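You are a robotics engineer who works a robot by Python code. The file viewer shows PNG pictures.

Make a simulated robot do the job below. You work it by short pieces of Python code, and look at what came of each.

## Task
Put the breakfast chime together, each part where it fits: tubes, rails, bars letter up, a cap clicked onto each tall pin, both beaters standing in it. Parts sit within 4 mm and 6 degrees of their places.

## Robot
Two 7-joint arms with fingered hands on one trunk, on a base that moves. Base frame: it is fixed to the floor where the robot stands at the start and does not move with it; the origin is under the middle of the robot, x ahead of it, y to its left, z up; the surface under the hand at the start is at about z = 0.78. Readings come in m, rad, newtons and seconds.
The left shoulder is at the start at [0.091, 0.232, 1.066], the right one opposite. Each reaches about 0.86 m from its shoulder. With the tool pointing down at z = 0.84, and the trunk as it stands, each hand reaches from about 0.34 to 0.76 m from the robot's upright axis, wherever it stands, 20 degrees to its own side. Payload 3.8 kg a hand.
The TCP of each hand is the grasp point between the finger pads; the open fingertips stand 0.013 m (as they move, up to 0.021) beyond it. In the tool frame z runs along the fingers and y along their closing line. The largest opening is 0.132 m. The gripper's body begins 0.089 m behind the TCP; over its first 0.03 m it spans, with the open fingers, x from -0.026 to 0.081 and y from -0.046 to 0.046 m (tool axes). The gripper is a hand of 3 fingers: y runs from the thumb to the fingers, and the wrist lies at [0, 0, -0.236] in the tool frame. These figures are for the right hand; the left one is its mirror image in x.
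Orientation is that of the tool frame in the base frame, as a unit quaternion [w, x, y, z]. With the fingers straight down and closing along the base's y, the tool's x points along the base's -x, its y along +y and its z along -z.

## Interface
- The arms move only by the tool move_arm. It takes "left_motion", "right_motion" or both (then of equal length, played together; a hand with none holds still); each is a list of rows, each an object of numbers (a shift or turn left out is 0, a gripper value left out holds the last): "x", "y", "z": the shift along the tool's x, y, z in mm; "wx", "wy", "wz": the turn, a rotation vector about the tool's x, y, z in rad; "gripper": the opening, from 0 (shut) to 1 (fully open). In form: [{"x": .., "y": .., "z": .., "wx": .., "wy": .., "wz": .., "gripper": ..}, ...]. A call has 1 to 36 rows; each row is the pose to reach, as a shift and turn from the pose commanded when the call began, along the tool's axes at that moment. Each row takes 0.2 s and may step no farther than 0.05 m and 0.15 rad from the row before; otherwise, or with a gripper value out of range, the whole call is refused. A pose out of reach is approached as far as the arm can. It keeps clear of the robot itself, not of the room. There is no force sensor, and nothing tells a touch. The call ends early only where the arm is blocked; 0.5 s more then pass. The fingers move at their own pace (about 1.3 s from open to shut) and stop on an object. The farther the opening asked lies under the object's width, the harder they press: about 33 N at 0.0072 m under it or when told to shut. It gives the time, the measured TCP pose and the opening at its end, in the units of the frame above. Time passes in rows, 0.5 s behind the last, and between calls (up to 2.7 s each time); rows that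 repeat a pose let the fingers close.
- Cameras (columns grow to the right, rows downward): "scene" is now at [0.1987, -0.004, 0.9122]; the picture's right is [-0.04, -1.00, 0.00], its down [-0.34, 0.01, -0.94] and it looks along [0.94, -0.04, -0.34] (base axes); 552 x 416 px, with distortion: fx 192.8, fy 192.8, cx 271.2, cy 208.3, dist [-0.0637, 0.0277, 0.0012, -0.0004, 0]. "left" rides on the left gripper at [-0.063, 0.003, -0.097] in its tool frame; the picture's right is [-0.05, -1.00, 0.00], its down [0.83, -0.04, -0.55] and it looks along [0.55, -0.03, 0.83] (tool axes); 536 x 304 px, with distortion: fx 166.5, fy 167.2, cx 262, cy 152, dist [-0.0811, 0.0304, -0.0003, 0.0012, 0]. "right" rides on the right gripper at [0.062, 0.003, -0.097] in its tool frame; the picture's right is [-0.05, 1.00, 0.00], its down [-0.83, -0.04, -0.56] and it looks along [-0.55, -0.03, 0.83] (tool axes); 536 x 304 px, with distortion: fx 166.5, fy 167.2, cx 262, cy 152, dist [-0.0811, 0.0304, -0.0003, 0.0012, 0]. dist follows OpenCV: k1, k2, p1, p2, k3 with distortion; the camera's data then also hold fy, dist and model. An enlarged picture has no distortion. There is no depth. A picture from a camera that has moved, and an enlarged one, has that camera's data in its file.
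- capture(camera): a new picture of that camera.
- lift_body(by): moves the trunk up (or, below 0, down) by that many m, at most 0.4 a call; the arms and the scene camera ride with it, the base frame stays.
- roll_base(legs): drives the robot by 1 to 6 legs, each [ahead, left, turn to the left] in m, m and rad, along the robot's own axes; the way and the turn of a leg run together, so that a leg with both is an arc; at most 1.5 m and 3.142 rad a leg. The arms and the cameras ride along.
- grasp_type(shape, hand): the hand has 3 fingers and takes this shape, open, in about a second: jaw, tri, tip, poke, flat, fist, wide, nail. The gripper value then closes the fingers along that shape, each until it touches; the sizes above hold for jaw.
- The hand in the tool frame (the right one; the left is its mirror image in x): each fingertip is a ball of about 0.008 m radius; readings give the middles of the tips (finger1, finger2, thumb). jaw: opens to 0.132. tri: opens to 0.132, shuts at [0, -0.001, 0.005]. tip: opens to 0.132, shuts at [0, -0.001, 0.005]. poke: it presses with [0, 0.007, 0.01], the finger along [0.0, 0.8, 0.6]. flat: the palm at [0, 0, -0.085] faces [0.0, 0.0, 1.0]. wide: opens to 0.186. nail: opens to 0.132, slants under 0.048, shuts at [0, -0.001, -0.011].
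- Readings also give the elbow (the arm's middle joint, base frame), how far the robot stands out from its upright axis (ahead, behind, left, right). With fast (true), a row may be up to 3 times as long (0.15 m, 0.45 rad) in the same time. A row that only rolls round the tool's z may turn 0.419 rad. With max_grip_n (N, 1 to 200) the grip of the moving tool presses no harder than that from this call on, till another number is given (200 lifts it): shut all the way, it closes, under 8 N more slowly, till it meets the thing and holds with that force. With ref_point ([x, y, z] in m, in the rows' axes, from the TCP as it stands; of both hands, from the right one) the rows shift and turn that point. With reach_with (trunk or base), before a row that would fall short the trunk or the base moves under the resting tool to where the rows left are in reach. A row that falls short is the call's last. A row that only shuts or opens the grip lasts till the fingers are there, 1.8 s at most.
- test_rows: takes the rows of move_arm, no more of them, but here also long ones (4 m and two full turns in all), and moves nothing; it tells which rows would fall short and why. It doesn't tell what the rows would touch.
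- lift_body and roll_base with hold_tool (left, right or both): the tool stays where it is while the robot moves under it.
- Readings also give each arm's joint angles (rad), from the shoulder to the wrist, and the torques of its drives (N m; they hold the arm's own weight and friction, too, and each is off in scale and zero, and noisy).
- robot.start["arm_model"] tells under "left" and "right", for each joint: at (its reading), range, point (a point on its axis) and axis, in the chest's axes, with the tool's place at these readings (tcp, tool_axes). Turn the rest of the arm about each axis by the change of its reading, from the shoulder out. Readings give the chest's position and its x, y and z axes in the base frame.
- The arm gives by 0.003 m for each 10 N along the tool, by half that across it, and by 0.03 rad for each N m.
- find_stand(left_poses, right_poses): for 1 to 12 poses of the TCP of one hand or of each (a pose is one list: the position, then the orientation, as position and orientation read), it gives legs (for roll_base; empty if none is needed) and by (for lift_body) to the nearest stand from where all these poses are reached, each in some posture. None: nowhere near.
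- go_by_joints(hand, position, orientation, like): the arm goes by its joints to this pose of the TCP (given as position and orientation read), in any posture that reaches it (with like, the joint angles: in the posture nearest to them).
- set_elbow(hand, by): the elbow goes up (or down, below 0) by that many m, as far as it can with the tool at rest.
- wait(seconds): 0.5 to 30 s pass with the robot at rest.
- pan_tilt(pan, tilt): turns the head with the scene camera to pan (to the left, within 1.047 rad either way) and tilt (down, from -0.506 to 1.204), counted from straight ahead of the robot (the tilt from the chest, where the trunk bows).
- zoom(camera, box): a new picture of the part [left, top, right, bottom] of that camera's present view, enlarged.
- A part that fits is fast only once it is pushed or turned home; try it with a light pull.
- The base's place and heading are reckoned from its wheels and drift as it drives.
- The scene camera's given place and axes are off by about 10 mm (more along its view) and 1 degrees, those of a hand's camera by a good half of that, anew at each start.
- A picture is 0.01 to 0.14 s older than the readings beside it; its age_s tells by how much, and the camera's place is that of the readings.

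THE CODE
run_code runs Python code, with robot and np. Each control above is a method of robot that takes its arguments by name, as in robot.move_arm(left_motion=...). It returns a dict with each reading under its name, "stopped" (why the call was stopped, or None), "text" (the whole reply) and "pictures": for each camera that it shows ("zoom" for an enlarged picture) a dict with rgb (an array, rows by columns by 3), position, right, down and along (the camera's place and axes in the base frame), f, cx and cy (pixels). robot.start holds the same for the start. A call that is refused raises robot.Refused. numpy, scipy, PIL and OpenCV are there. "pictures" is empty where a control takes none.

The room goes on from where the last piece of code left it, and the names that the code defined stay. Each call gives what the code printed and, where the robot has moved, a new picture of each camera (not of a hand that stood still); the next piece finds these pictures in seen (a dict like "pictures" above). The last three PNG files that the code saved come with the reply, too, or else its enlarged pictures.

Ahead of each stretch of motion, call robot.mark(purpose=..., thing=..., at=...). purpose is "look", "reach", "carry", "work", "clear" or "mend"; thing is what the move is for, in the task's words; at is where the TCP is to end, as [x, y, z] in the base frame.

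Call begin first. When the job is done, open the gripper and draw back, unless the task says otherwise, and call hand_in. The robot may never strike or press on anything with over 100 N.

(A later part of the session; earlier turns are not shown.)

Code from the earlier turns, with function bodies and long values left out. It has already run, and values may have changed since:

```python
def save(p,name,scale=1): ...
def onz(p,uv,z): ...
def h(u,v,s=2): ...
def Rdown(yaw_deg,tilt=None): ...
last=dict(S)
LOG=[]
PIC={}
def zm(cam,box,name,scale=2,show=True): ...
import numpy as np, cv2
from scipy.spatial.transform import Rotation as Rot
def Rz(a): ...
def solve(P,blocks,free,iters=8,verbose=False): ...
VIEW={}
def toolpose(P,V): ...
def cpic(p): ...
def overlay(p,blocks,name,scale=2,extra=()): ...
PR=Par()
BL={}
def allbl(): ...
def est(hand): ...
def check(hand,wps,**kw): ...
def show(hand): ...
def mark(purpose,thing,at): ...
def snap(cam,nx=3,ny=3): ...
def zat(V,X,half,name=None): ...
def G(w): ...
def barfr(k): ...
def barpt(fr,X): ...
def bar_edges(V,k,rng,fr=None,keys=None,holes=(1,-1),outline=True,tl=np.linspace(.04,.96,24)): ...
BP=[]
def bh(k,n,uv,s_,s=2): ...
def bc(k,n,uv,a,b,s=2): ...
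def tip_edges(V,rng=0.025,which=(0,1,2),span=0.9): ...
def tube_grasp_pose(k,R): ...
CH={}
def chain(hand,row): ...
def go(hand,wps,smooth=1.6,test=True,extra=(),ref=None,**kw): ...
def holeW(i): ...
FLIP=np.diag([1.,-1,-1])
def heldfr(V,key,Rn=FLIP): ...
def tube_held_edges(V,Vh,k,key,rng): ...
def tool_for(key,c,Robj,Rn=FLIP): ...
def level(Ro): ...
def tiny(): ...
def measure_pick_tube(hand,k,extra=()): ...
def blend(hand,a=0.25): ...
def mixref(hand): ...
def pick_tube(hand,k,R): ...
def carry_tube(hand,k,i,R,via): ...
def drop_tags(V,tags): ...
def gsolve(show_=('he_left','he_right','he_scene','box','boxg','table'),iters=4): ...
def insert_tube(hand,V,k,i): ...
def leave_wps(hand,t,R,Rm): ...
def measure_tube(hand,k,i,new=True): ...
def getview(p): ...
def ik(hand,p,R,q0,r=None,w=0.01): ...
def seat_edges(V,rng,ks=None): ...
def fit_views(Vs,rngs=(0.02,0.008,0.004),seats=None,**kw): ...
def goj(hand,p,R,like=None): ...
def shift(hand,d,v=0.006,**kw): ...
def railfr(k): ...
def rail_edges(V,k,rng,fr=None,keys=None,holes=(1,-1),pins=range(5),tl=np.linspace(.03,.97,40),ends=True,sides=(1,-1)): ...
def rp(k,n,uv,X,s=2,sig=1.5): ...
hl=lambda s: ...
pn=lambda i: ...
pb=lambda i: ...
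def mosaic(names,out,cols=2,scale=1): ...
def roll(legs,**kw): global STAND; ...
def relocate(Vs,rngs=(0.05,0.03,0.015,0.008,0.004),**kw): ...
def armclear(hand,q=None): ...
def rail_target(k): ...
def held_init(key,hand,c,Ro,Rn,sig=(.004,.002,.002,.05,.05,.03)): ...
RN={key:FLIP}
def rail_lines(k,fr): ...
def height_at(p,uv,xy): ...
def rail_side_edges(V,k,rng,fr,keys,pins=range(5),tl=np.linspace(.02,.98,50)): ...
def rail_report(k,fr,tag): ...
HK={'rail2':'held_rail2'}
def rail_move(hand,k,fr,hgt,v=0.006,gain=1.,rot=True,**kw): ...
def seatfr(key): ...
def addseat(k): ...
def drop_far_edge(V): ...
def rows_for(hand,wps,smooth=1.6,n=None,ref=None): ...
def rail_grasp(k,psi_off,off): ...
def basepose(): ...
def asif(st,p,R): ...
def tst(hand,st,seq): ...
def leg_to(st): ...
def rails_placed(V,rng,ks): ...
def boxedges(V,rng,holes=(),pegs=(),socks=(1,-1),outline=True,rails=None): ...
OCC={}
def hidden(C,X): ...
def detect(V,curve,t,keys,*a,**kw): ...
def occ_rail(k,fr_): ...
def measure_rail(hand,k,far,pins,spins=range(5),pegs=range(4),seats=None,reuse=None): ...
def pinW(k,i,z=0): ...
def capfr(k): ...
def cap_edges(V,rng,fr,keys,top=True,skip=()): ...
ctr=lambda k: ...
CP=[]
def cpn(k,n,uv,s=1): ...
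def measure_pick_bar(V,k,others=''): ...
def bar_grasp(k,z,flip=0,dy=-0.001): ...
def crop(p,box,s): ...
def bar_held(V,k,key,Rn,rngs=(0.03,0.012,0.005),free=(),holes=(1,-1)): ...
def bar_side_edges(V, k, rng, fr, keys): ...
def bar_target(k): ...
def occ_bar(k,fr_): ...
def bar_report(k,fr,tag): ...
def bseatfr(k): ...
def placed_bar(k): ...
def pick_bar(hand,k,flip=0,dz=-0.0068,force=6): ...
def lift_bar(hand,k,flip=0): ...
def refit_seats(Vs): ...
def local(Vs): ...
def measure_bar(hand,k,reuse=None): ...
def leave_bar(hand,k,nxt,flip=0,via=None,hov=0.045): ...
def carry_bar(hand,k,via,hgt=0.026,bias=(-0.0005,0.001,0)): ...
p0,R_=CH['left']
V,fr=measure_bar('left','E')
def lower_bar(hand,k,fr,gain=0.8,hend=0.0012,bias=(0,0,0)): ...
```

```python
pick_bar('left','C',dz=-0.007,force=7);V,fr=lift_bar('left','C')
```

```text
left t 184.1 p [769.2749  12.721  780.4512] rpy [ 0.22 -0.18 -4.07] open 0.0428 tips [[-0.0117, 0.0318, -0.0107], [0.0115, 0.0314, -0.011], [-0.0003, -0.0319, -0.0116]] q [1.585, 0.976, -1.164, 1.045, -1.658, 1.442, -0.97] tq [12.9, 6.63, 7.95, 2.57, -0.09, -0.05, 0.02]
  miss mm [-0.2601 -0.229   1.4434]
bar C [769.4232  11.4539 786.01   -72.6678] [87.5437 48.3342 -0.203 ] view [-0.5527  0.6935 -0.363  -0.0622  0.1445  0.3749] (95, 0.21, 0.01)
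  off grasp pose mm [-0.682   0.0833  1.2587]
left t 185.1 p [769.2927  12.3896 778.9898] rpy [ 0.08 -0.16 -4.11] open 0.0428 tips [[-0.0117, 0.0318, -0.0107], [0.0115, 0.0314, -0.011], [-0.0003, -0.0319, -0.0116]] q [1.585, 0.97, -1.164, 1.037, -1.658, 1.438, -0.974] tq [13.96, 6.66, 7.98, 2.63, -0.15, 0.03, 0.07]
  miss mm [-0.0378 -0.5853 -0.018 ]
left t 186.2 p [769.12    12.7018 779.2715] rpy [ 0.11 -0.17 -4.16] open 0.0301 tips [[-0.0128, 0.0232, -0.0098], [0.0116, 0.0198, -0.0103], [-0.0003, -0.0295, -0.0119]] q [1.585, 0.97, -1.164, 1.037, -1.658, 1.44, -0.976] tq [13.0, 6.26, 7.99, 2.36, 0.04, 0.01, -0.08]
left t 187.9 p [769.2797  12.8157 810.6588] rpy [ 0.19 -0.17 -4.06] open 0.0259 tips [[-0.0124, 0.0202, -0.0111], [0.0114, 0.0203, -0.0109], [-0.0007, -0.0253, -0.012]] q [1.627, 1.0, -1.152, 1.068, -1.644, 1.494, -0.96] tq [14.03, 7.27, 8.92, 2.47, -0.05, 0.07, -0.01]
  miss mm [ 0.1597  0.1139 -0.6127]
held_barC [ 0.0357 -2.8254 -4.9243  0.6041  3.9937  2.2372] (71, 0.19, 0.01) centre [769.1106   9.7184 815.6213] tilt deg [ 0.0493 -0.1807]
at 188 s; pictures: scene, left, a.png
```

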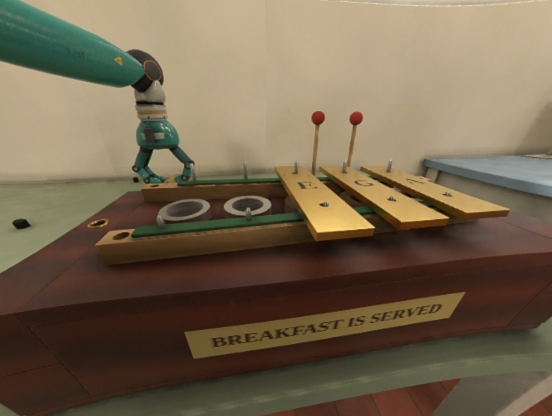

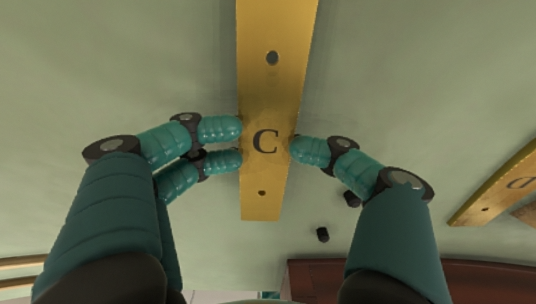

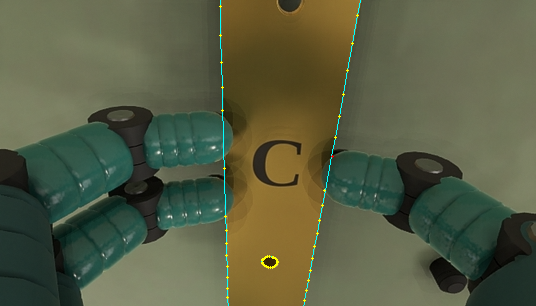

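```python
p0,R_=CH['left']
carry_bar('left','C',[(p0+[-0.005,-0.002,0.05],R_,0.02),([0.68,-0.035,0.955],None,0.035),([0.49,-0.105,0.96],None,0.04)],hgt=0.0245,bias=(0,0.0007,0))
V,fr=measure_bar('left','C');blend('left')
```

```text
(19, 'every row is in reach')
left t 191.7 p [ 444.3073 -111.2238  926.2623] rpy [-0.03 -0.11 -1.7 ] open 0.0003 tips [[-0.0116, 0.0018, -0.0128], [0.0116, 0.0016, -0.0108], [0.0001, -0.006, -0.013]] q [1.84, 1.068, -1.082, 2.316, -1.4, 1.651, 0.335] tq [10.4, 3.17, 8.36, 0.98, -0.05, 0.05, 0.0]
  miss mm [2.3274 0.5933 1.365 ]
numpy/_core/fromnumeric.py:3860: RuntimeWarning: Mean of empty slice.
  return _methods._mean(a, axis=axis, dtype=dtype,
numpy/_core/_methods.py:144: RuntimeWarning: invalid value encountered in scalar divide
  ret = ret.dtype.type(ret / rcount)
code15:7: RuntimeWarning: Mean of empty slice.
  r=np.concatenate([b['f'](PR) for b in bl]); return len(r),round(float(np.median(abs(r))),2),round(float((abs(r)>2.5).mean()),2)
held_barC_90 [ 0.0357 -2.8254 -4.9243  0.6041  3.9937  2.2372] (0, nan, nan) centre [ 444.4218 -114.0183  930.9799] tilt deg [0.0827 0.0522]
v_left_90 (344, 0.52, 0.09) [-1.0449  0.2126 -0.5776  1.1915 -1.5252  0.2192]
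v_scene_90 (408, 0.31, 0.07) [ 0.3104 -0.221   0.1988  0.0382  1.2737  0.213 ]
hand only far [ 1.57  1.41 25.05] near [ 1.58  1.69 25.17] rot deg [ 0.03  0.07 -0.17]
both far [ 1.21  3.29 24.81] near [ 1.18  1.5  25.3 ] rot deg [0.05 0.29 1.06]
[(0, nan, nan), (339, 0.31, 0.05), (401, 0.24, 0.05), (29, 2.09, 0.45)] [ -42.3988    0.6167   15.9093   -4.1151    0.4058 1618.5313] [  43.3158    0.3251   16.1724   -1.155    -0.2476 1520.3478]
  est-chain mm [1.6087 0.8445 0.6141] deg [ 0.031   0.0682 -0.1711]
at 192 s; pictures: scene, left, b.png, a.png
```

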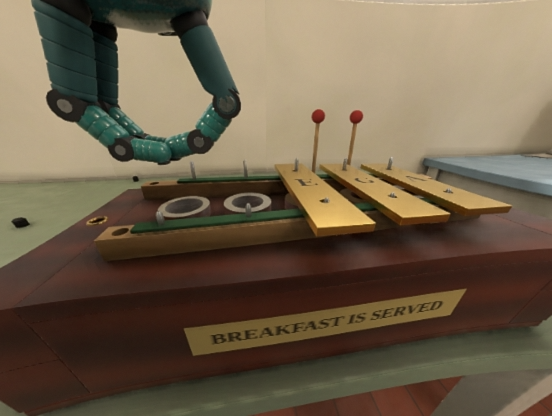

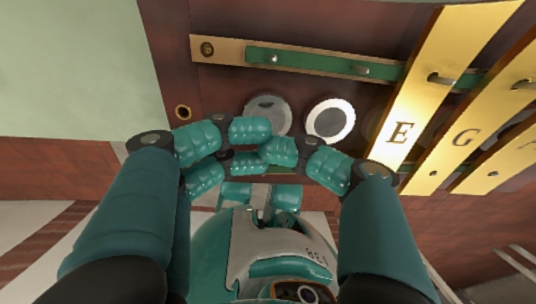

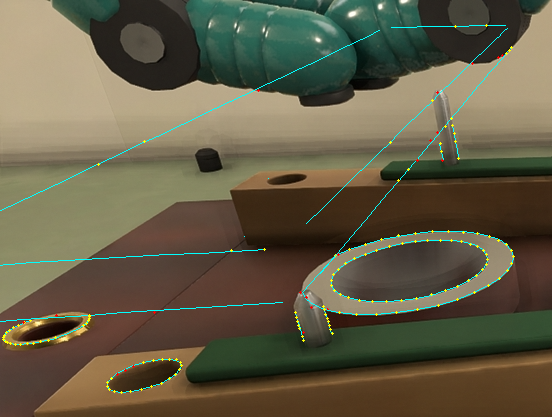

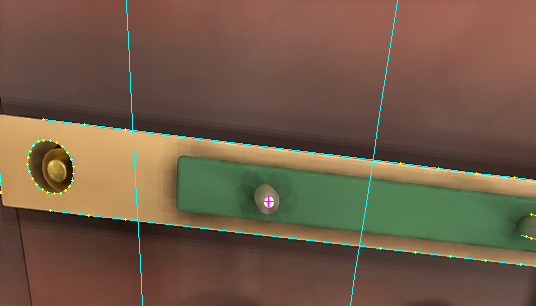

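```python
for k_ in [k for k in BL if k[0]=='held_barC_90']: BL.pop(k_)
OCC.pop('barC',None)
Vr=snap('right');save(Vr['full'],'a.png',2)
zm('right',[180,215,280,290],'lookC');
```

```text
at 192 s; pictures: a.png, lookC.png
```

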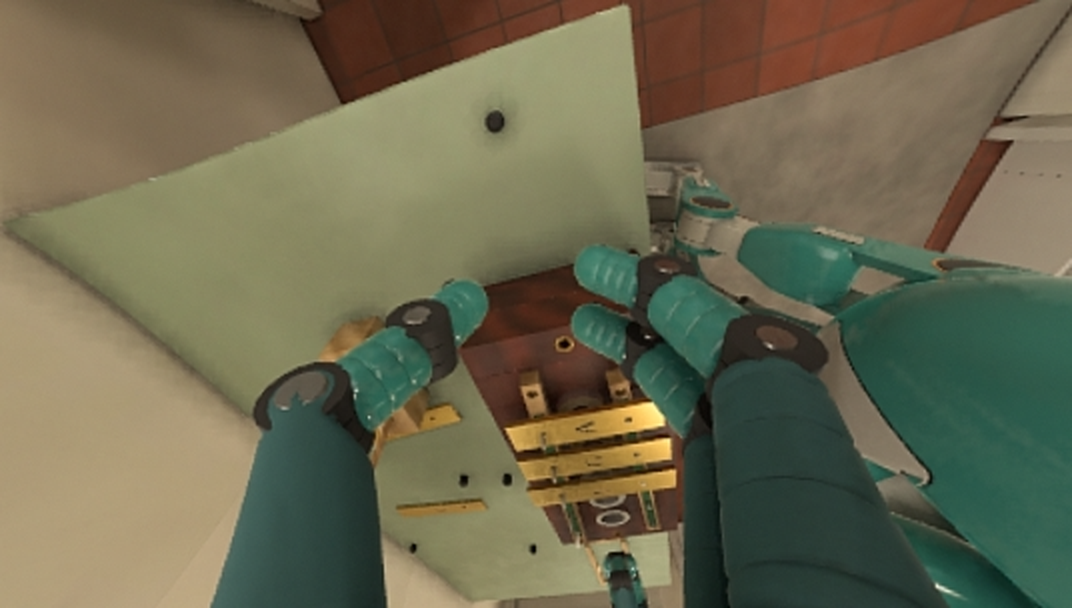

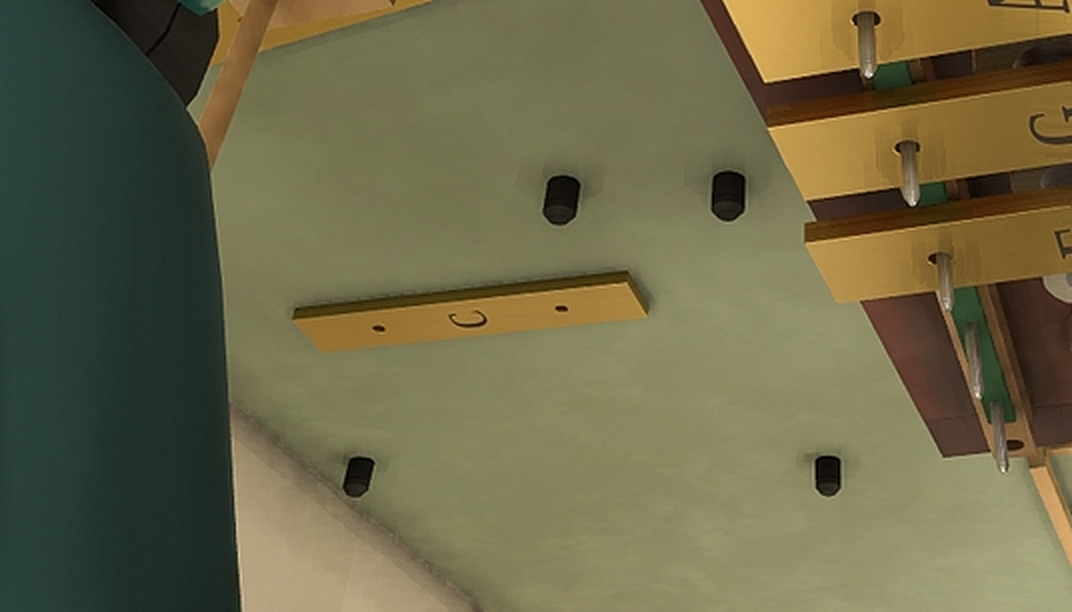

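```python
a,b=[onz(cpic(PIC['lookC']),h(*uv),0.786) for uv in ((378,328),(561,308))];print(a,b,np.linalg.norm(a-b))
def reset_obj(key,v,sig):
    global BP,CP
    for k_ in [k for k in BL if k[0]==key]: BL.pop(k_)
    BP=[x for x in BP if key not in x['keys']];CP=[x for x in CP if key not in x['keys']];PR.add(key,v,sig)
reset_obj('barC',[*(a+b)[:2]/2,0.786,np.arctan2(*(a-b)[[1,0]])],[.02,.02,.0002,.2])
for rng in (0.008,0.004):
    BL[('barC',Vr['name'])]=bar_edges(Vr,'C',rng);solve(PR,allbl(),['barC'])
print(PR['barC'])
hand='left';p0,R_=CH[hand];pg,R=bar_grasp('C',PR['barC'][2]-0.0062)
wps=[(p0+[0.02,0.005,0.03],R_,G(0.02),0.03),([0.62,-0.04,0.95],R,G(0.046),0.045),(pg+[0,0,0.095],R,None,0.045),(pg+[0,0,0.045],R,None,0.025)]
print(check(hand,wps+[(pg,R,None,0.02)],ref=CH[hand]));mark('mend','bar C',pg);go(hand,wps,ref=CH[hand])
V=snap(hand);zat(V,PR['barC'][:3],70,'zg');BL.pop(('barC',Vr['name']));measure_pick_bar(V,'C');blend(hand,0.5);overlay(PIC['zg'],allbl(),'a.png',1)
```

```text
[0.8195 0.0007 0.786 ] [0.7228 0.0088 0.786 ] 0.09695677525147794
[ 0.7712  0.0051  0.786  -0.0836]
(15, 'every row is in reach')
left t 194.8 p [772.6535   5.0662 824.3955] rpy [ 0.15  0.29 -4.94] open 0.0478 tips [[-0.0118, 0.0313, -0.0101], [0.0115, 0.0304, -0.0102], [0.0002, -0.0329, -0.0125]] q [1.662, 0.991, -1.148, 1.049, -1.635, 1.529, -0.977] tq [13.26, 7.15, 8.5, 2.44, -0.06, -0.03, 0.06]
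  miss mm [ 1.3669 -1.0389 -0.3643]
bar C [770.143    4.8299 786.0692 -83.1337] [87.5332 48.5662  0.0217] view [ 0.0012 -0.0001 -0.8472  0.0729 -0.1628 -0.0001] (103, 0.21, 0.12)
  est-chain mm [ 1.1833 -0.8499 -1.4141] deg [ 0.1683  0.247  -0.1311]
at 195 s; pictures: scene, left, a.png
```

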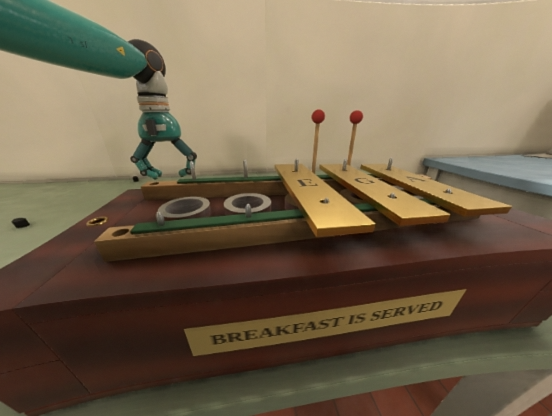

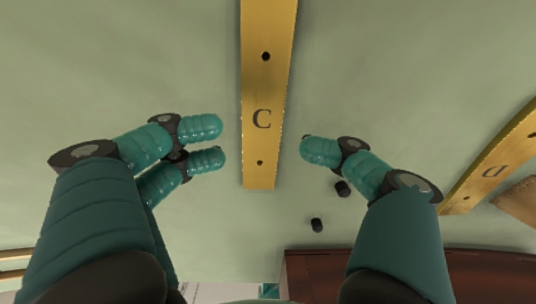

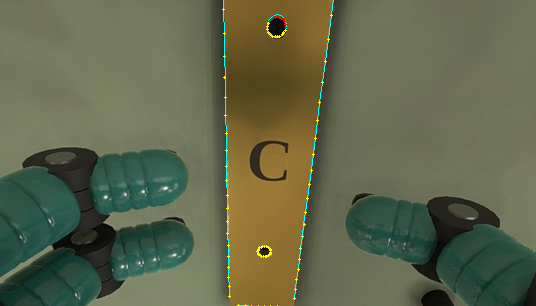

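```python
pick_bar('left','C',dz=-0.0072,force=5);V,fr=lift_bar('left','C')
p,R=toolpose(PR,V);zat(V,p,40,'nail5');save(PIC['nail5'],'b.png',2)
```

```text
left t 196.1 p [770.4549   6.4102 779.5492] rpy [-0.01 -0.32 -4.92] open 0.0478 tips [[-0.0118, 0.0313, -0.0101], [0.0115, 0.0304, -0.0102], [0.0002, -0.0329, -0.0125]] q [1.595, 0.967, -1.161, 1.042, -1.662, 1.445, -0.976] tq [13.3, 6.56, 8.14, 2.54, -0.12, -0.02, 0.05]
  miss mm [0.1874 0.0855 0.68  ]
bar C [770.1286   4.8298 786.0511 -83.1776] [87.5387 48.552   0.0113] view [ 0.4634 -0.4009  0.5703  0.0614  0.1521  0.5718] (97, 0.23, 0.11)
  off grasp pose mm [ 0.3979 -0.4199  1.2122]
left t 196.8 p [769.512    6.9338 779.1234] rpy [-0.03 -0.34 -4.9 ] open 0.0478 tips [[-0.0118, 0.0313, -0.0101], [0.0115, 0.0304, -0.0102], [0.0002, -0.0329, -0.0125]] q [1.592, 0.97, -1.161, 1.049, -1.662, 1.442, -0.972] tq [13.53, 7.1, 8.19, 2.79, -0.06, -0.02, 0.06]
  miss mm [-0.8749  0.7351  0.2542]
left t 198.3 p [768.9982   6.2698 779.7258] rpy [-0.03 -0.35 -4.97] open 0.0295 tips [[-0.0123, 0.0218, -0.0107], [0.0121, 0.0218, -0.0103], [-0.0004, -0.0254, -0.0119]] q [1.593, 0.97, -1.161, 1.051, -1.662, 1.443, -0.972] tq [12.86, 6.77, 7.03, 2.28, -0.27, 0.34, 0.04]
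left t 200.0 p [770.4122   6.5382 811.0428] rpy [-0.02 -0.3  -4.93] open 0.028 tips [[-0.0123, 0.0217, -0.0104], [0.0123, 0.0218, -0.0102], [-0.0005, -0.0248, -0.012]] q [1.634, 0.997, -1.148, 1.075, -1.646, 1.496, -0.963] tq [13.58, 6.9, 8.61, 2.54, -0.07, 0.14, 0.03]
  miss mm [ 1.414   0.2683 -0.6831]
held_barC [-0.5981 -1.2359 -5.2485 24.2661  0.6758  1.5597] (72, 0.16, 0.01) centre [770.8629   5.201  816.3625] tilt deg [-0.1649  1.4453]
at 200 s; pictures: scene, left, a.png, b.png
```

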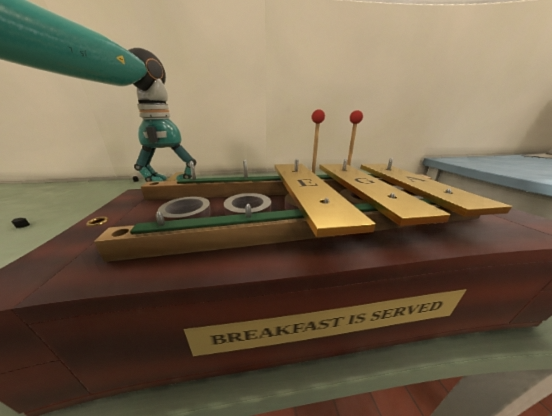

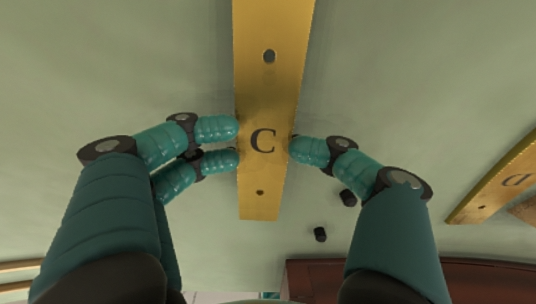

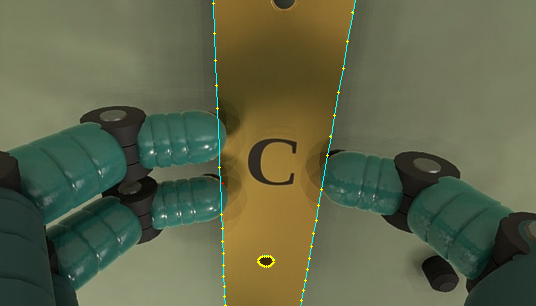

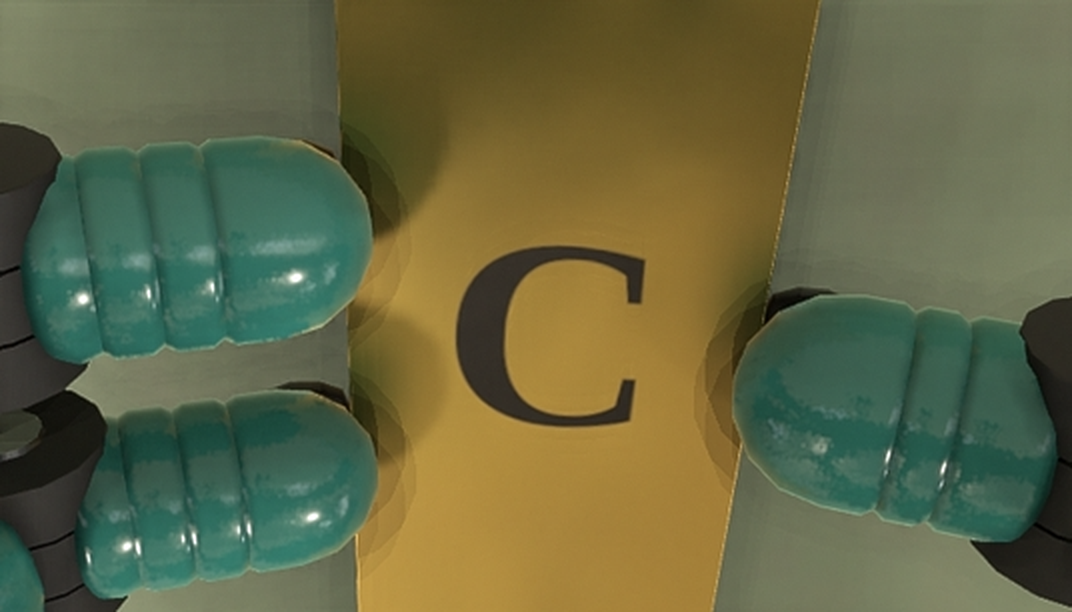

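```python
p0,R_=CH['left']
go('left',[(p0+[-0.005,0.002,0.03],R_,None,0.012),([0.73,0.01,0.90],R_,None,0.022),([0.66,0.0,0.95],R_,None,0.025)],smooth=2.2,ref=CH['left'])
assert last['left_opening']>0.02
V=snap('left',2,2);zat(V,est('left')[0],75,'nail4');key='held_barC_b';PR.add(key,PR['held_barC'],(.002,.002,.003,.1,.1,.05));HK['barC']=key
fr=bar_held(V,'C',key,RN['held_barC'],holes=(-1,));tiny()
```

```text
left t 202.7 p [659.8765   0.5783 951.6035] rpy [-0.06 -0.38 -4.82] open 0.0279 tips [[-0.0123, 0.0217, -0.0104], [0.0123, 0.0218, -0.0102], [-0.0005, -0.0248, -0.012]] q [1.763, 1.297, -1.056, 1.676, -1.459, 1.717, -0.59] tq [11.53, 4.97, 10.34, 1.45, 0.02, 0.16, 0.0]
  miss mm [-0.1235  0.5783  1.6035]
held_barC_b [-0.7181 -1.1916 -5.3386 42.4843  0.421   1.174 ] (65, 0.3, 0.02) centre [660.0807  -0.785  957.5106] tilt deg [-0.1397  2.4537]
at 203 s; pictures: scene, left, t.png
```

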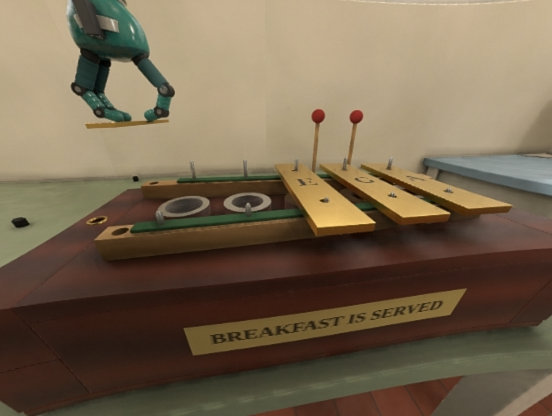

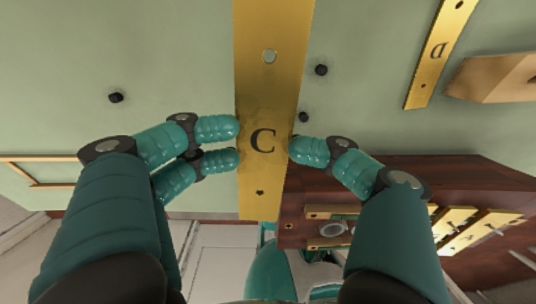

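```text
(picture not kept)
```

```python
PR['held_barC_b'][3]=0.02
carry_bar('left','C',[([0.50,-0.095,0.957],None,0.03)],hgt=0.0245,bias=(-0.0005,0,0))
assert last['left_opening']>0.02
V,fr=measure_bar('left','C');blend('left')
```

```text
(15, 'every row is in reach')
left t 205.3 p [ 440.9135 -115.3025  926.2722] rpy [ 1.03 -0.01 -1.58] open 0.0282 tips [[-0.0113, 0.0212, -0.0118], [0.012, 0.0211, -0.0107], [-0.0001, -0.0253, -0.0114]] q [1.857, 1.042, -1.089, 2.307, -1.389, 1.669, 0.358] tq [10.12, 3.41, 8.73, 1.26, -0.07, 0.02, -0.01]
  miss mm [ 0.2197 -1.274   1.7664]
held_barC_97 [-0.5936 -2.0704 -5.2534 -5.8449  1.744   1.0289] (50, 0.46, 0.1) centre [ 441.1915 -117.4417  931.2785] tilt deg [ 0.0572 -1.3716]
v_left_97 (322, 0.35, 0.06) [-0.1381  0.632   0.5204  1.0394 -0.2631  0.2726]
v_scene_97 (409, 0.27, 0.06) [ 0.3514 -0.5277  0.0918  0.1021  0.5027  0.8547]
hand only far [-0.85 -1.31 26.41] near [-0.85 -1.37 26.56] rot deg [1.43 0.05 0.03]
both far [-0.94 -1.34 26.29] near [-0.94 -1.41 26.43] rot deg [1.42 0.04 0.04]
[(50, 0.48, 0.1), (319, 0.34, 0.05), (402, 0.27, 0.03), (95, 1.1, 0.24)] [ -42.3374    0.6642   15.9166  -10.9051    0.4027 1618.1018] [  43.3178    0.3284   16.2037   -1.142     0.3084 1520.0481]
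  est-chain mm [-0.1502 -0.6102  2.061 ] deg [-0.0543 -0.0038 -0.0001]
at 205 s; pictures: scene, left, b.png, a.png
```

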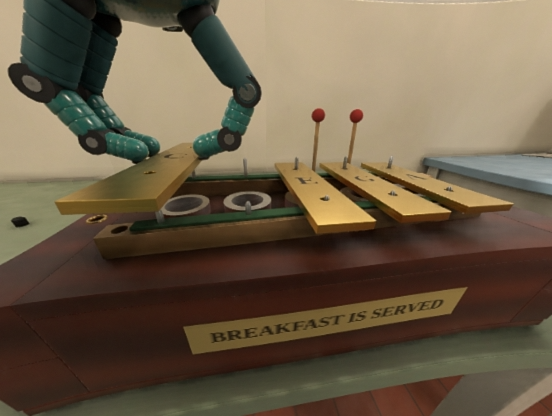

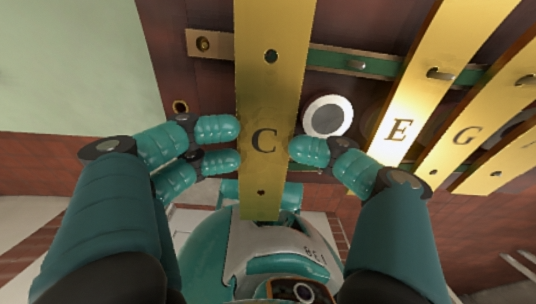

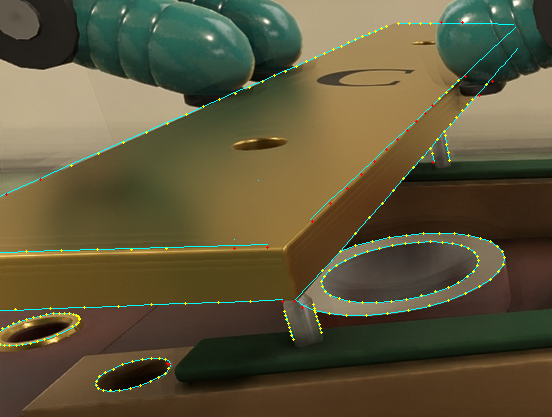

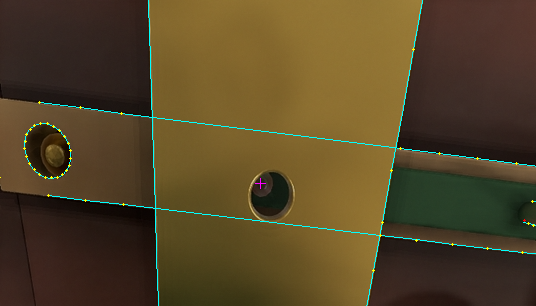

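```python
lower_bar('left','C',fr,gain=0.85,hend=0.0016)
V,fr=measure_bar('left','C')
```

```text
left t 207.2 p [ 440.2467 -113.0443  901.5659] rpy [ 1.02 -0.07 -1.6 ] open 0.0268 tips [[-0.0127, 0.0206, -0.0102], [0.0127, 0.0205, -0.01], [-0.0001, -0.0245, -0.0116]] q [1.805, 1.038, -1.121, 2.325, -1.463, 1.644, 0.358] tq [10.23, 3.35, 8.49, 1.72, 0.01, 0.09, 0.02]
  miss mm [-1.0913  0.2995 -0.3148]
held_barC_98 [-0.8453 -1.8087 -5.0092 26.3431  8.853  -0.2917] (47, 0.42, 0.02) centre [ 441.0961 -114.8588  906.3201] tilt deg [0.4695 0.4951]
v_left_98 (290, 0.79, 0.18) [ 0.3964  0.2339 -0.0543  1.648  -0.8962 -2.5764]
v_scene_98 (337, 0.4, 0.06) [ 0.3573 -0.288   0.0015  0.054  -0.28    0.1461]
hand only far [-0.51  0.71  0.44] near [-0.51  0.65  1.38] rot deg [-0.4   0.57  0.03]
both far [-0.92  0.67  0.09] near [-0.92  0.64  1.03] rot deg [-0.55  0.57  0.02]
[(47, 0.53, 0.02), (292, 0.36, 0.04), (336, 0.43, 0.04), (99, 0.81, 0.24)] [ -42.4899    0.6456   15.9498   -6.8835   -1.0455 1619.7619] [  43.1454    0.3352   16.1818   -0.774     0.4475 1522.0298]
at 207 s; pictures: scene, left, b.png, a.png
```

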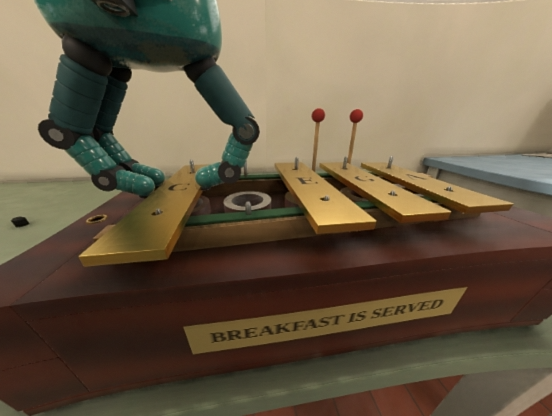

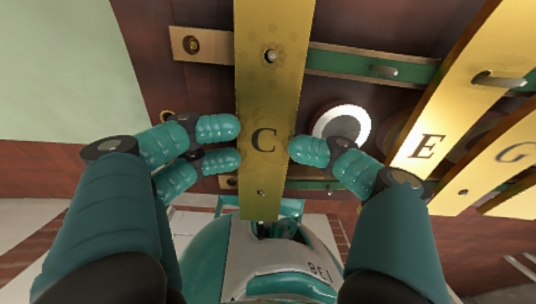

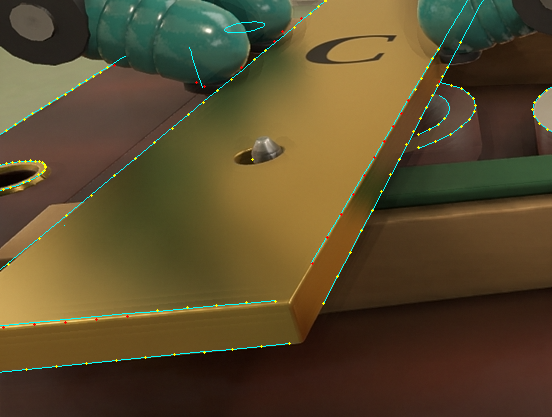

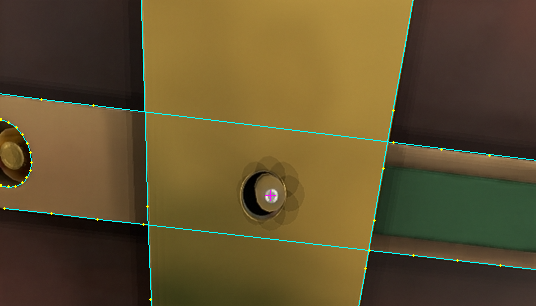

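```python
def bar_grasp(k,z,flip=0,dy=-0.001):
    b=PR['bar'+k];R=Rdown(np.degrees(b[3])+flip);off=0.003 if k=='D' else 0
    return np.r_[b[:2],z]-R@[0,dy,0]+Rz(b[3])@[off,0,0],R
ct,Rt=bar_target('D');pgD,RD=bar_grasp('D',0.78)
w=[(pgD+[0,0,0.15],RD,None,0.12),(pgD,RD,None,0.1),([0.69,-0.21,0.90],Rdown(-20),None,0.1),([0.64,-0.185,0.955],Rdown(-70),None,0.1),([0.52,-0.175,0.96],Rdown(-140),None,0.1),(ct+[0,0,0.05],Rdown(-181.5),None,0.1),(ct-[0,0,0.005],Rdown(-181.5),None,0.1)]
print(check('left',w))
leave_bar('left','C','D',via=[([0.58,-0.17,0.96],Rdown(2),None,0.045),([0.69,-0.235,0.94],Rdown(6),None,0.04)],hov=0.07);armclear('left')
```

```text
(31, 'every row is in reach')
left t 208.4 p [ 440.3103 -113.1222  901.9082] rpy [ 1.01 -0.09 -1.61] open 0.0357 tips [[-0.0124, 0.0264, -0.0106], [0.0123, 0.026, -0.0112], [-0.0004, -0.0277, -0.0123]] q [1.806, 1.038, -1.121, 2.325, -1.463, 1.644, 0.358] tq [9.76, 3.83, 8.24, 1.45, -0.06, 0.12, 0.03]
(17, 'every row is in reach')
left t 211.5 p [ 702.8021 -248.0176  850.5672] rpy [-0.18 -0.1   6.38] open 0.0473 tips [[-0.0122, 0.0308, -0.0106], [0.0117, 0.0311, -0.011], [-0.0001, -0.0322, -0.0122]] q [1.895, 0.489, -1.237, 0.864, -1.641, 1.564, -0.424] tq [15.08, 4.78, 7.15, 2.29, -0.12, -0.06, -0.11]
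  miss mm [-0.6876 -1.4203  0.8299]
bar D [ 700.652  -247.9218  785.9427  113.3109] [82.3883 45.6194 -0.068 ] view [ 0.1675 -0.1269 -0.5893 -0.0472  0.1605  0.8379] (108, 0.2, 0.03)
  est-chain mm [-0.1244 -1.5298  0.891 ] deg [-0.172 -0.096 -0.055]
elbow [ 0.5259 -0.0067  1.0893] mid [ 0.5997 -0.0737  1.087 ] wrist [ 0.7028 -0.2478  1.0865] to beaters [0.203 0.151]
at 212 s; pictures: scene, left, a.png, b.png
```

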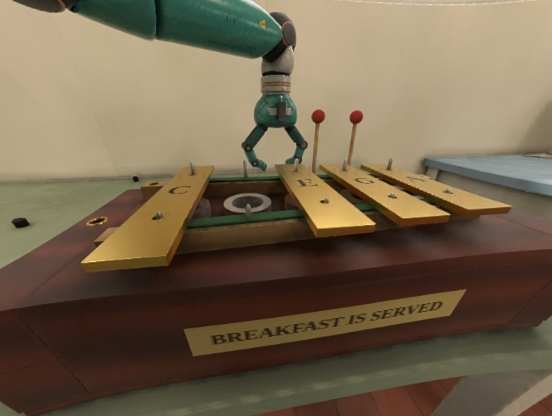

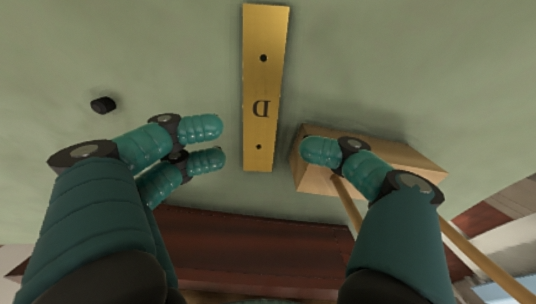

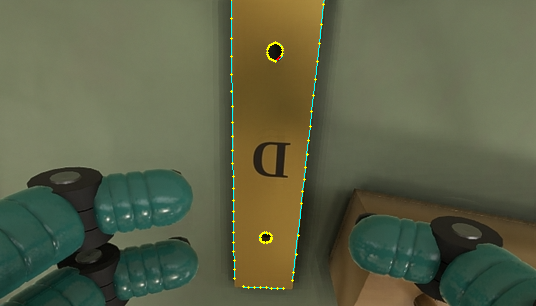

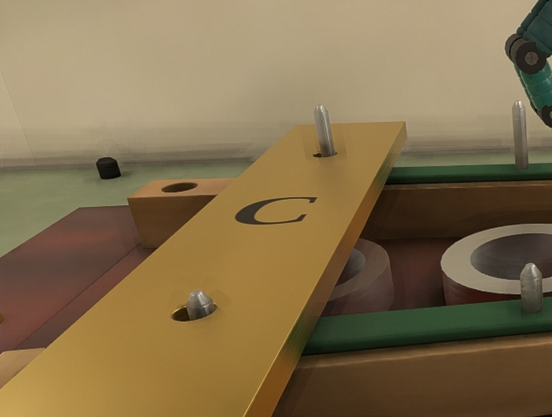

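```python
V=VIEW['v_left_%d'%len(LOG)];zat(V,[0.69,-0.31,0.81],45,'stand');pg,R=bar_grasp('D',0.779,dy=-0.0015)
cs=[np.array([0.6898,-0.2947,z]) for z in (0.780,0.8355)]
overlay(PIC['stand'],[],'a.png',2,extra=cs+[np.array([pg+R@[0.013,y,0] for y in (-0.03,-0.08)])*[1,1,0]+[0,0,0.780]])
for c in cs: print(R.T@(c-pg))
```

```text
[ 0.0191 -0.0468 -0.001 ]
[ 0.0191 -0.0468 -0.0565]
at 212 s; pictures: a.png
```

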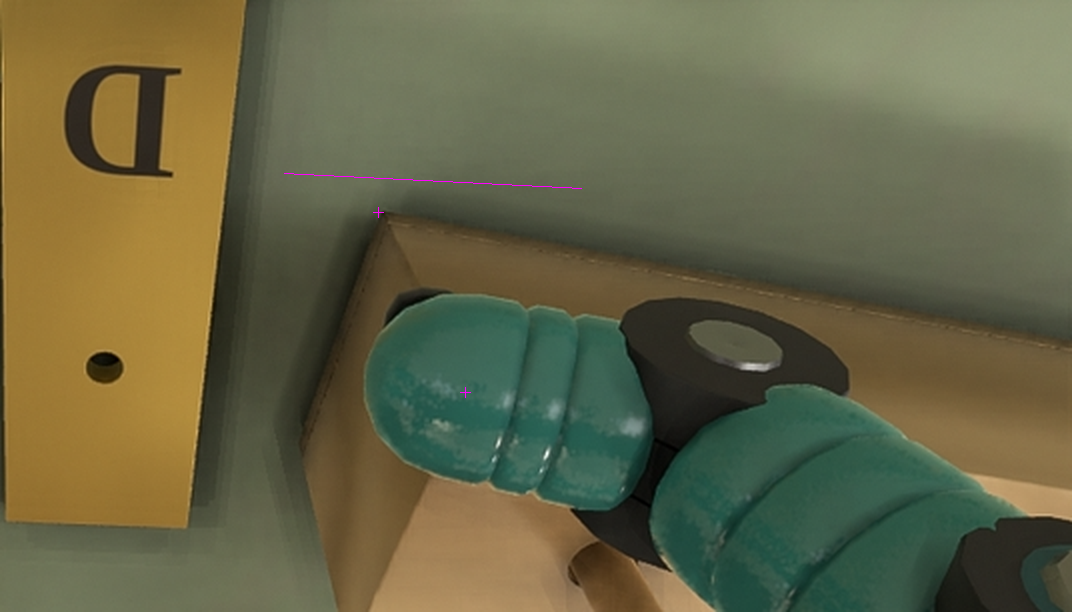

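```python
pick_bar('left','D',dz=-0.0074,force=5)
mark('carry','bar D',bar_target('D')[0]);shift('left',[0,0,0.032],v=0.008)
V=snap('left',2,2);zat(V,est('left')[0],75,'nail4');key='held_barD';RN[key]=np.diag([-1.,1,-1]);HK['barD']=key
PR.add(key,[0.003,-0.002,-0.005,0.012,0,0],(.002,.002,.003,.01,.1,.05))
fr=bar_held(V,'D',key,RN[key],holes=(-1,));overlay(PIC['nail4'],allbl(),'a.png',1)
```

```text
left t 213.4 p [ 702.7906 -245.5325  778.8262] rpy [-0.29 -0.12  6.49] open 0.0473 tips [[-0.0122, 0.0308, -0.0106], [0.0117, 0.0311, -0.011], [-0.0001, -0.0322, -0.0122]] q [1.798, 0.445, -1.274, 0.817, -1.682, 1.45, -0.447] tq [15.88, 3.96, 7.18, 2.29, -0.03, 0.15, -0.11]
  miss mm [-0.6726  0.5597  0.2835]
bar D [ 700.647  -247.9224  785.9423  113.3043] [82.3935 45.6146 -0.0609] view [ 0.0783  0.4199 -0.5952 -0.0137 -0.5136  0.269 ] (101, 0.18, 0.0)
  off grasp pose mm [-0.6671  1.3017 -0.6886]
left t 214.9 p [ 703.2994 -245.63    779.7284] rpy [-0.25 -0.12  6.49] open 0.0292 tips [[-0.0121, 0.0207, -0.0112], [0.0117, 0.0201, -0.0104], [-0.0003, -0.0263, -0.0113]] q [1.799, 0.445, -1.274, 0.817, -1.682, 1.452, -0.447] tq [14.06, 4.21, 6.19, 2.32, -0.05, 0.33, -0.03]
left t 216.5 p [ 702.6482 -246.3846  810.2846] rpy [-0.28 -0.13  6.47] open 0.0274 tips [[-0.0121, 0.0207, -0.0112], [0.0117, 0.0201, -0.0104], [-0.0004, -0.0251, -0.0115]] q [1.84, 0.471, -1.26, 0.853, -1.663, 1.499, -0.429] tq [15.98, 4.99, 7.54, 2.93, -0.02, 0.08, -0.04]
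  miss mm [-0.6512 -0.7546 -1.4437]
held_barD [  2.4836  -1.9332  -4.906    4.5367 -15.6351   1.8038] (71, 0.21, 0.0) centre [ 700.7574 -248.0596  815.1058] tilt deg [-1.1208  0.3934]
at 217 s; pictures: scene, left, a.png
```

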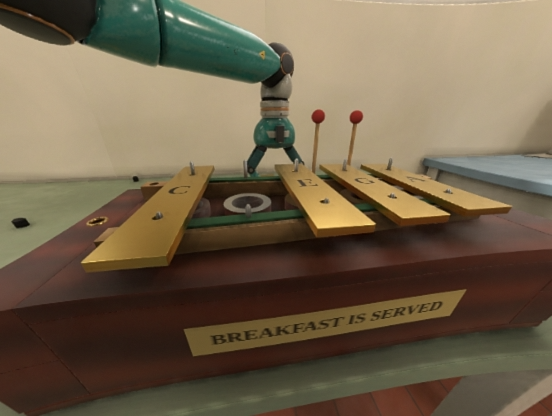

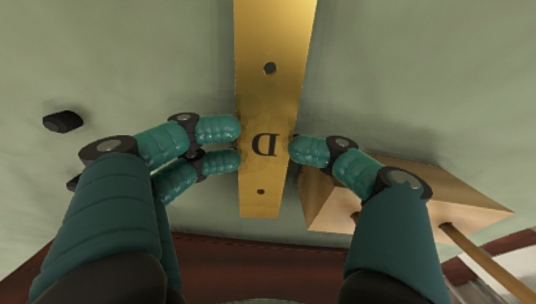

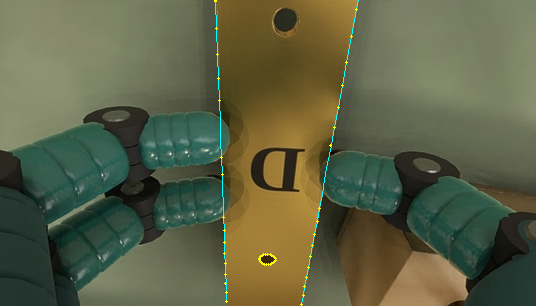

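```python
RN['held_barD']=FLIP;PR['held_barD'][3]=0.008
p0,R_=CH['left']
ct,Rt=bar_target('D');p1,R1=tool_for('held_barD',ct+[0,0,0.025],Rt,FLIP)
wps=[(p0+[-0.002,0.008,0.03],R_,None,0.012),([0.685,-0.205,0.895],Rdown(-22),None,0.025),([0.635,-0.185,0.95],Rdown(-80),None,0.03),([0.54,-0.178,0.957],Rdown(-145),None,0.03),(p1+[0.004,0,0.028],R1,None,0.03),(p1,R1,None,0.014)]
print(check('left',wps+[(p1-[0,0,0.025],R1,None,0.01)],ref=CH['left']))
go('left',wps,smooth=2.0,ref=CH['left'])
if last['left_opening']>0.02: V,fr=measure_bar('left','D');blend('left')
```

```text
(34, 'every row is in reach')
left t 223.1 p [ 436.6376 -173.1877  925.7647] rpy [  0.64   1.04 178.36] open 0.0 tips [[-0.0116, 0.0028, -0.0121], [0.0114, 0.0036, -0.0125], [0.0, -0.0063, -0.013]] q [1.862, 0.846, -1.075, 2.194, -1.466, 1.707, -2.717] tq [10.45, 3.69, 8.49, 1.34, -0.1, -0.07, -0.1]
  miss mm [-0.9749  0.1051  0.3735]
at 223 s; pictures: scene, left
```

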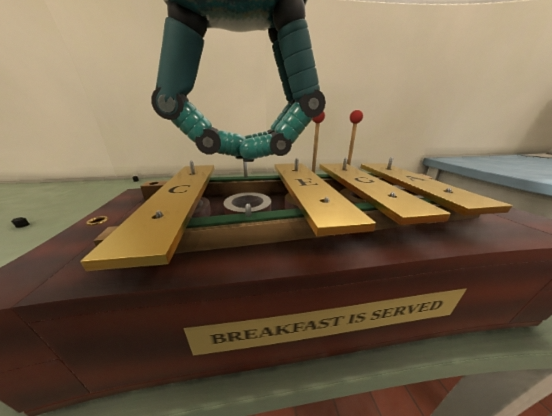

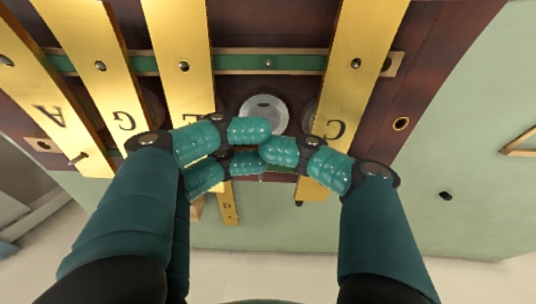

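```python
Vr=snap('right');V=snap('left')
zm('right',[160,175,280,290],'lookD');zm('left',[180,165,320,240],'lookD2');
```

```text
at 223 s; pictures: lookD.png, lookD2.png
```

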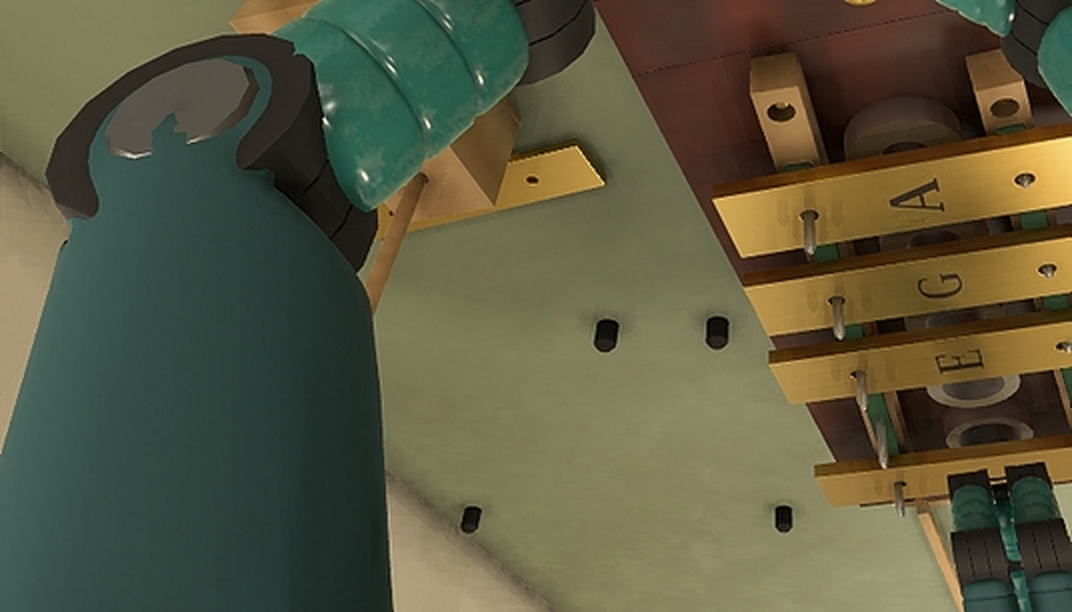

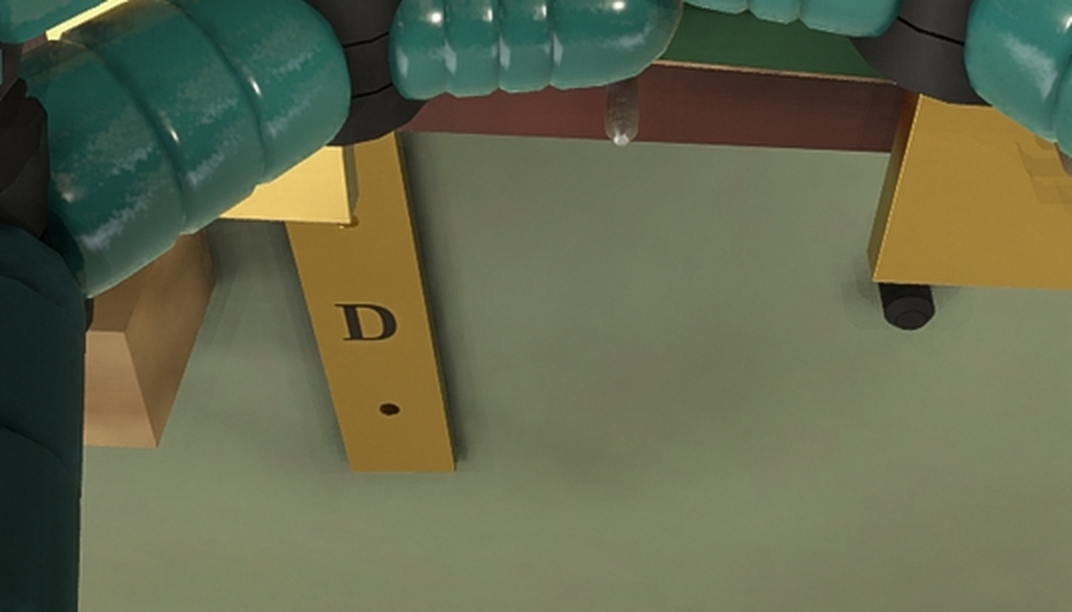

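```python
a=onz(cpic(PIC['lookD2']),h(389,409),0.786);b=onz(cpic(PIC['lookD']),h(532,180),0.786);print(a,b,np.linalg.norm(a-b))
reset_obj('barD',[*(a+b)[:2]/2,0.786,np.arctan2(*(a-b)[[1,0]])],[.02,.02,.0002,.2]);print(PR['barD'])
T_=np.array([l['left_fingertips'] for l in LOG if l.get('left_shape')=='nail' and 0.024<l['left_opening']<0.031])
T_=np.unique(T_.reshape(len(T_),-1),axis=0).reshape(-1,3,3);print(len(T_),T_.mean(0)*1000)
T_=np.array([l['left_fingertips'] for l in LOG if l.get('left_shape')=='nail' and 0.04<l['left_opening']<0.05])
T_=np.unique(T_.reshape(len(T_),-1),axis=0).reshape(-1,3,3);print(len(T_),T_.mean(0)*1000)
S_=snap('scene',1,1);zat(S_,est('left')[0]+[0,0,0.01],40,'nails');
PIC['_a']=dict(PIC['zs1_82'],rgb=crop(PIC['zs1_82'],(60,30,360,160),4));save(PIC['_a'],'b.png');PIC.pop('_a');save(PIC['nails'],'a.png',2)
```

```text
[ 0.7447 -0.2457  0.786 ] [ 0.656  -0.2504  0.786 ] 0.08880465541229844
[ 0.7004 -0.248   0.786   0.0535]
15 [[-12.12    21.22   -10.52  ]
 [ 12.0067  20.8867 -10.5267]
 [ -0.2533 -25.6467 -11.7533]]
8 [[-11.9     30.8375 -10.875 ]
 [ 11.8625  30.675  -10.775 ]
 [ -0.1125 -32.2125 -11.9375]]
at 223 s; pictures: b.png, a.png
```

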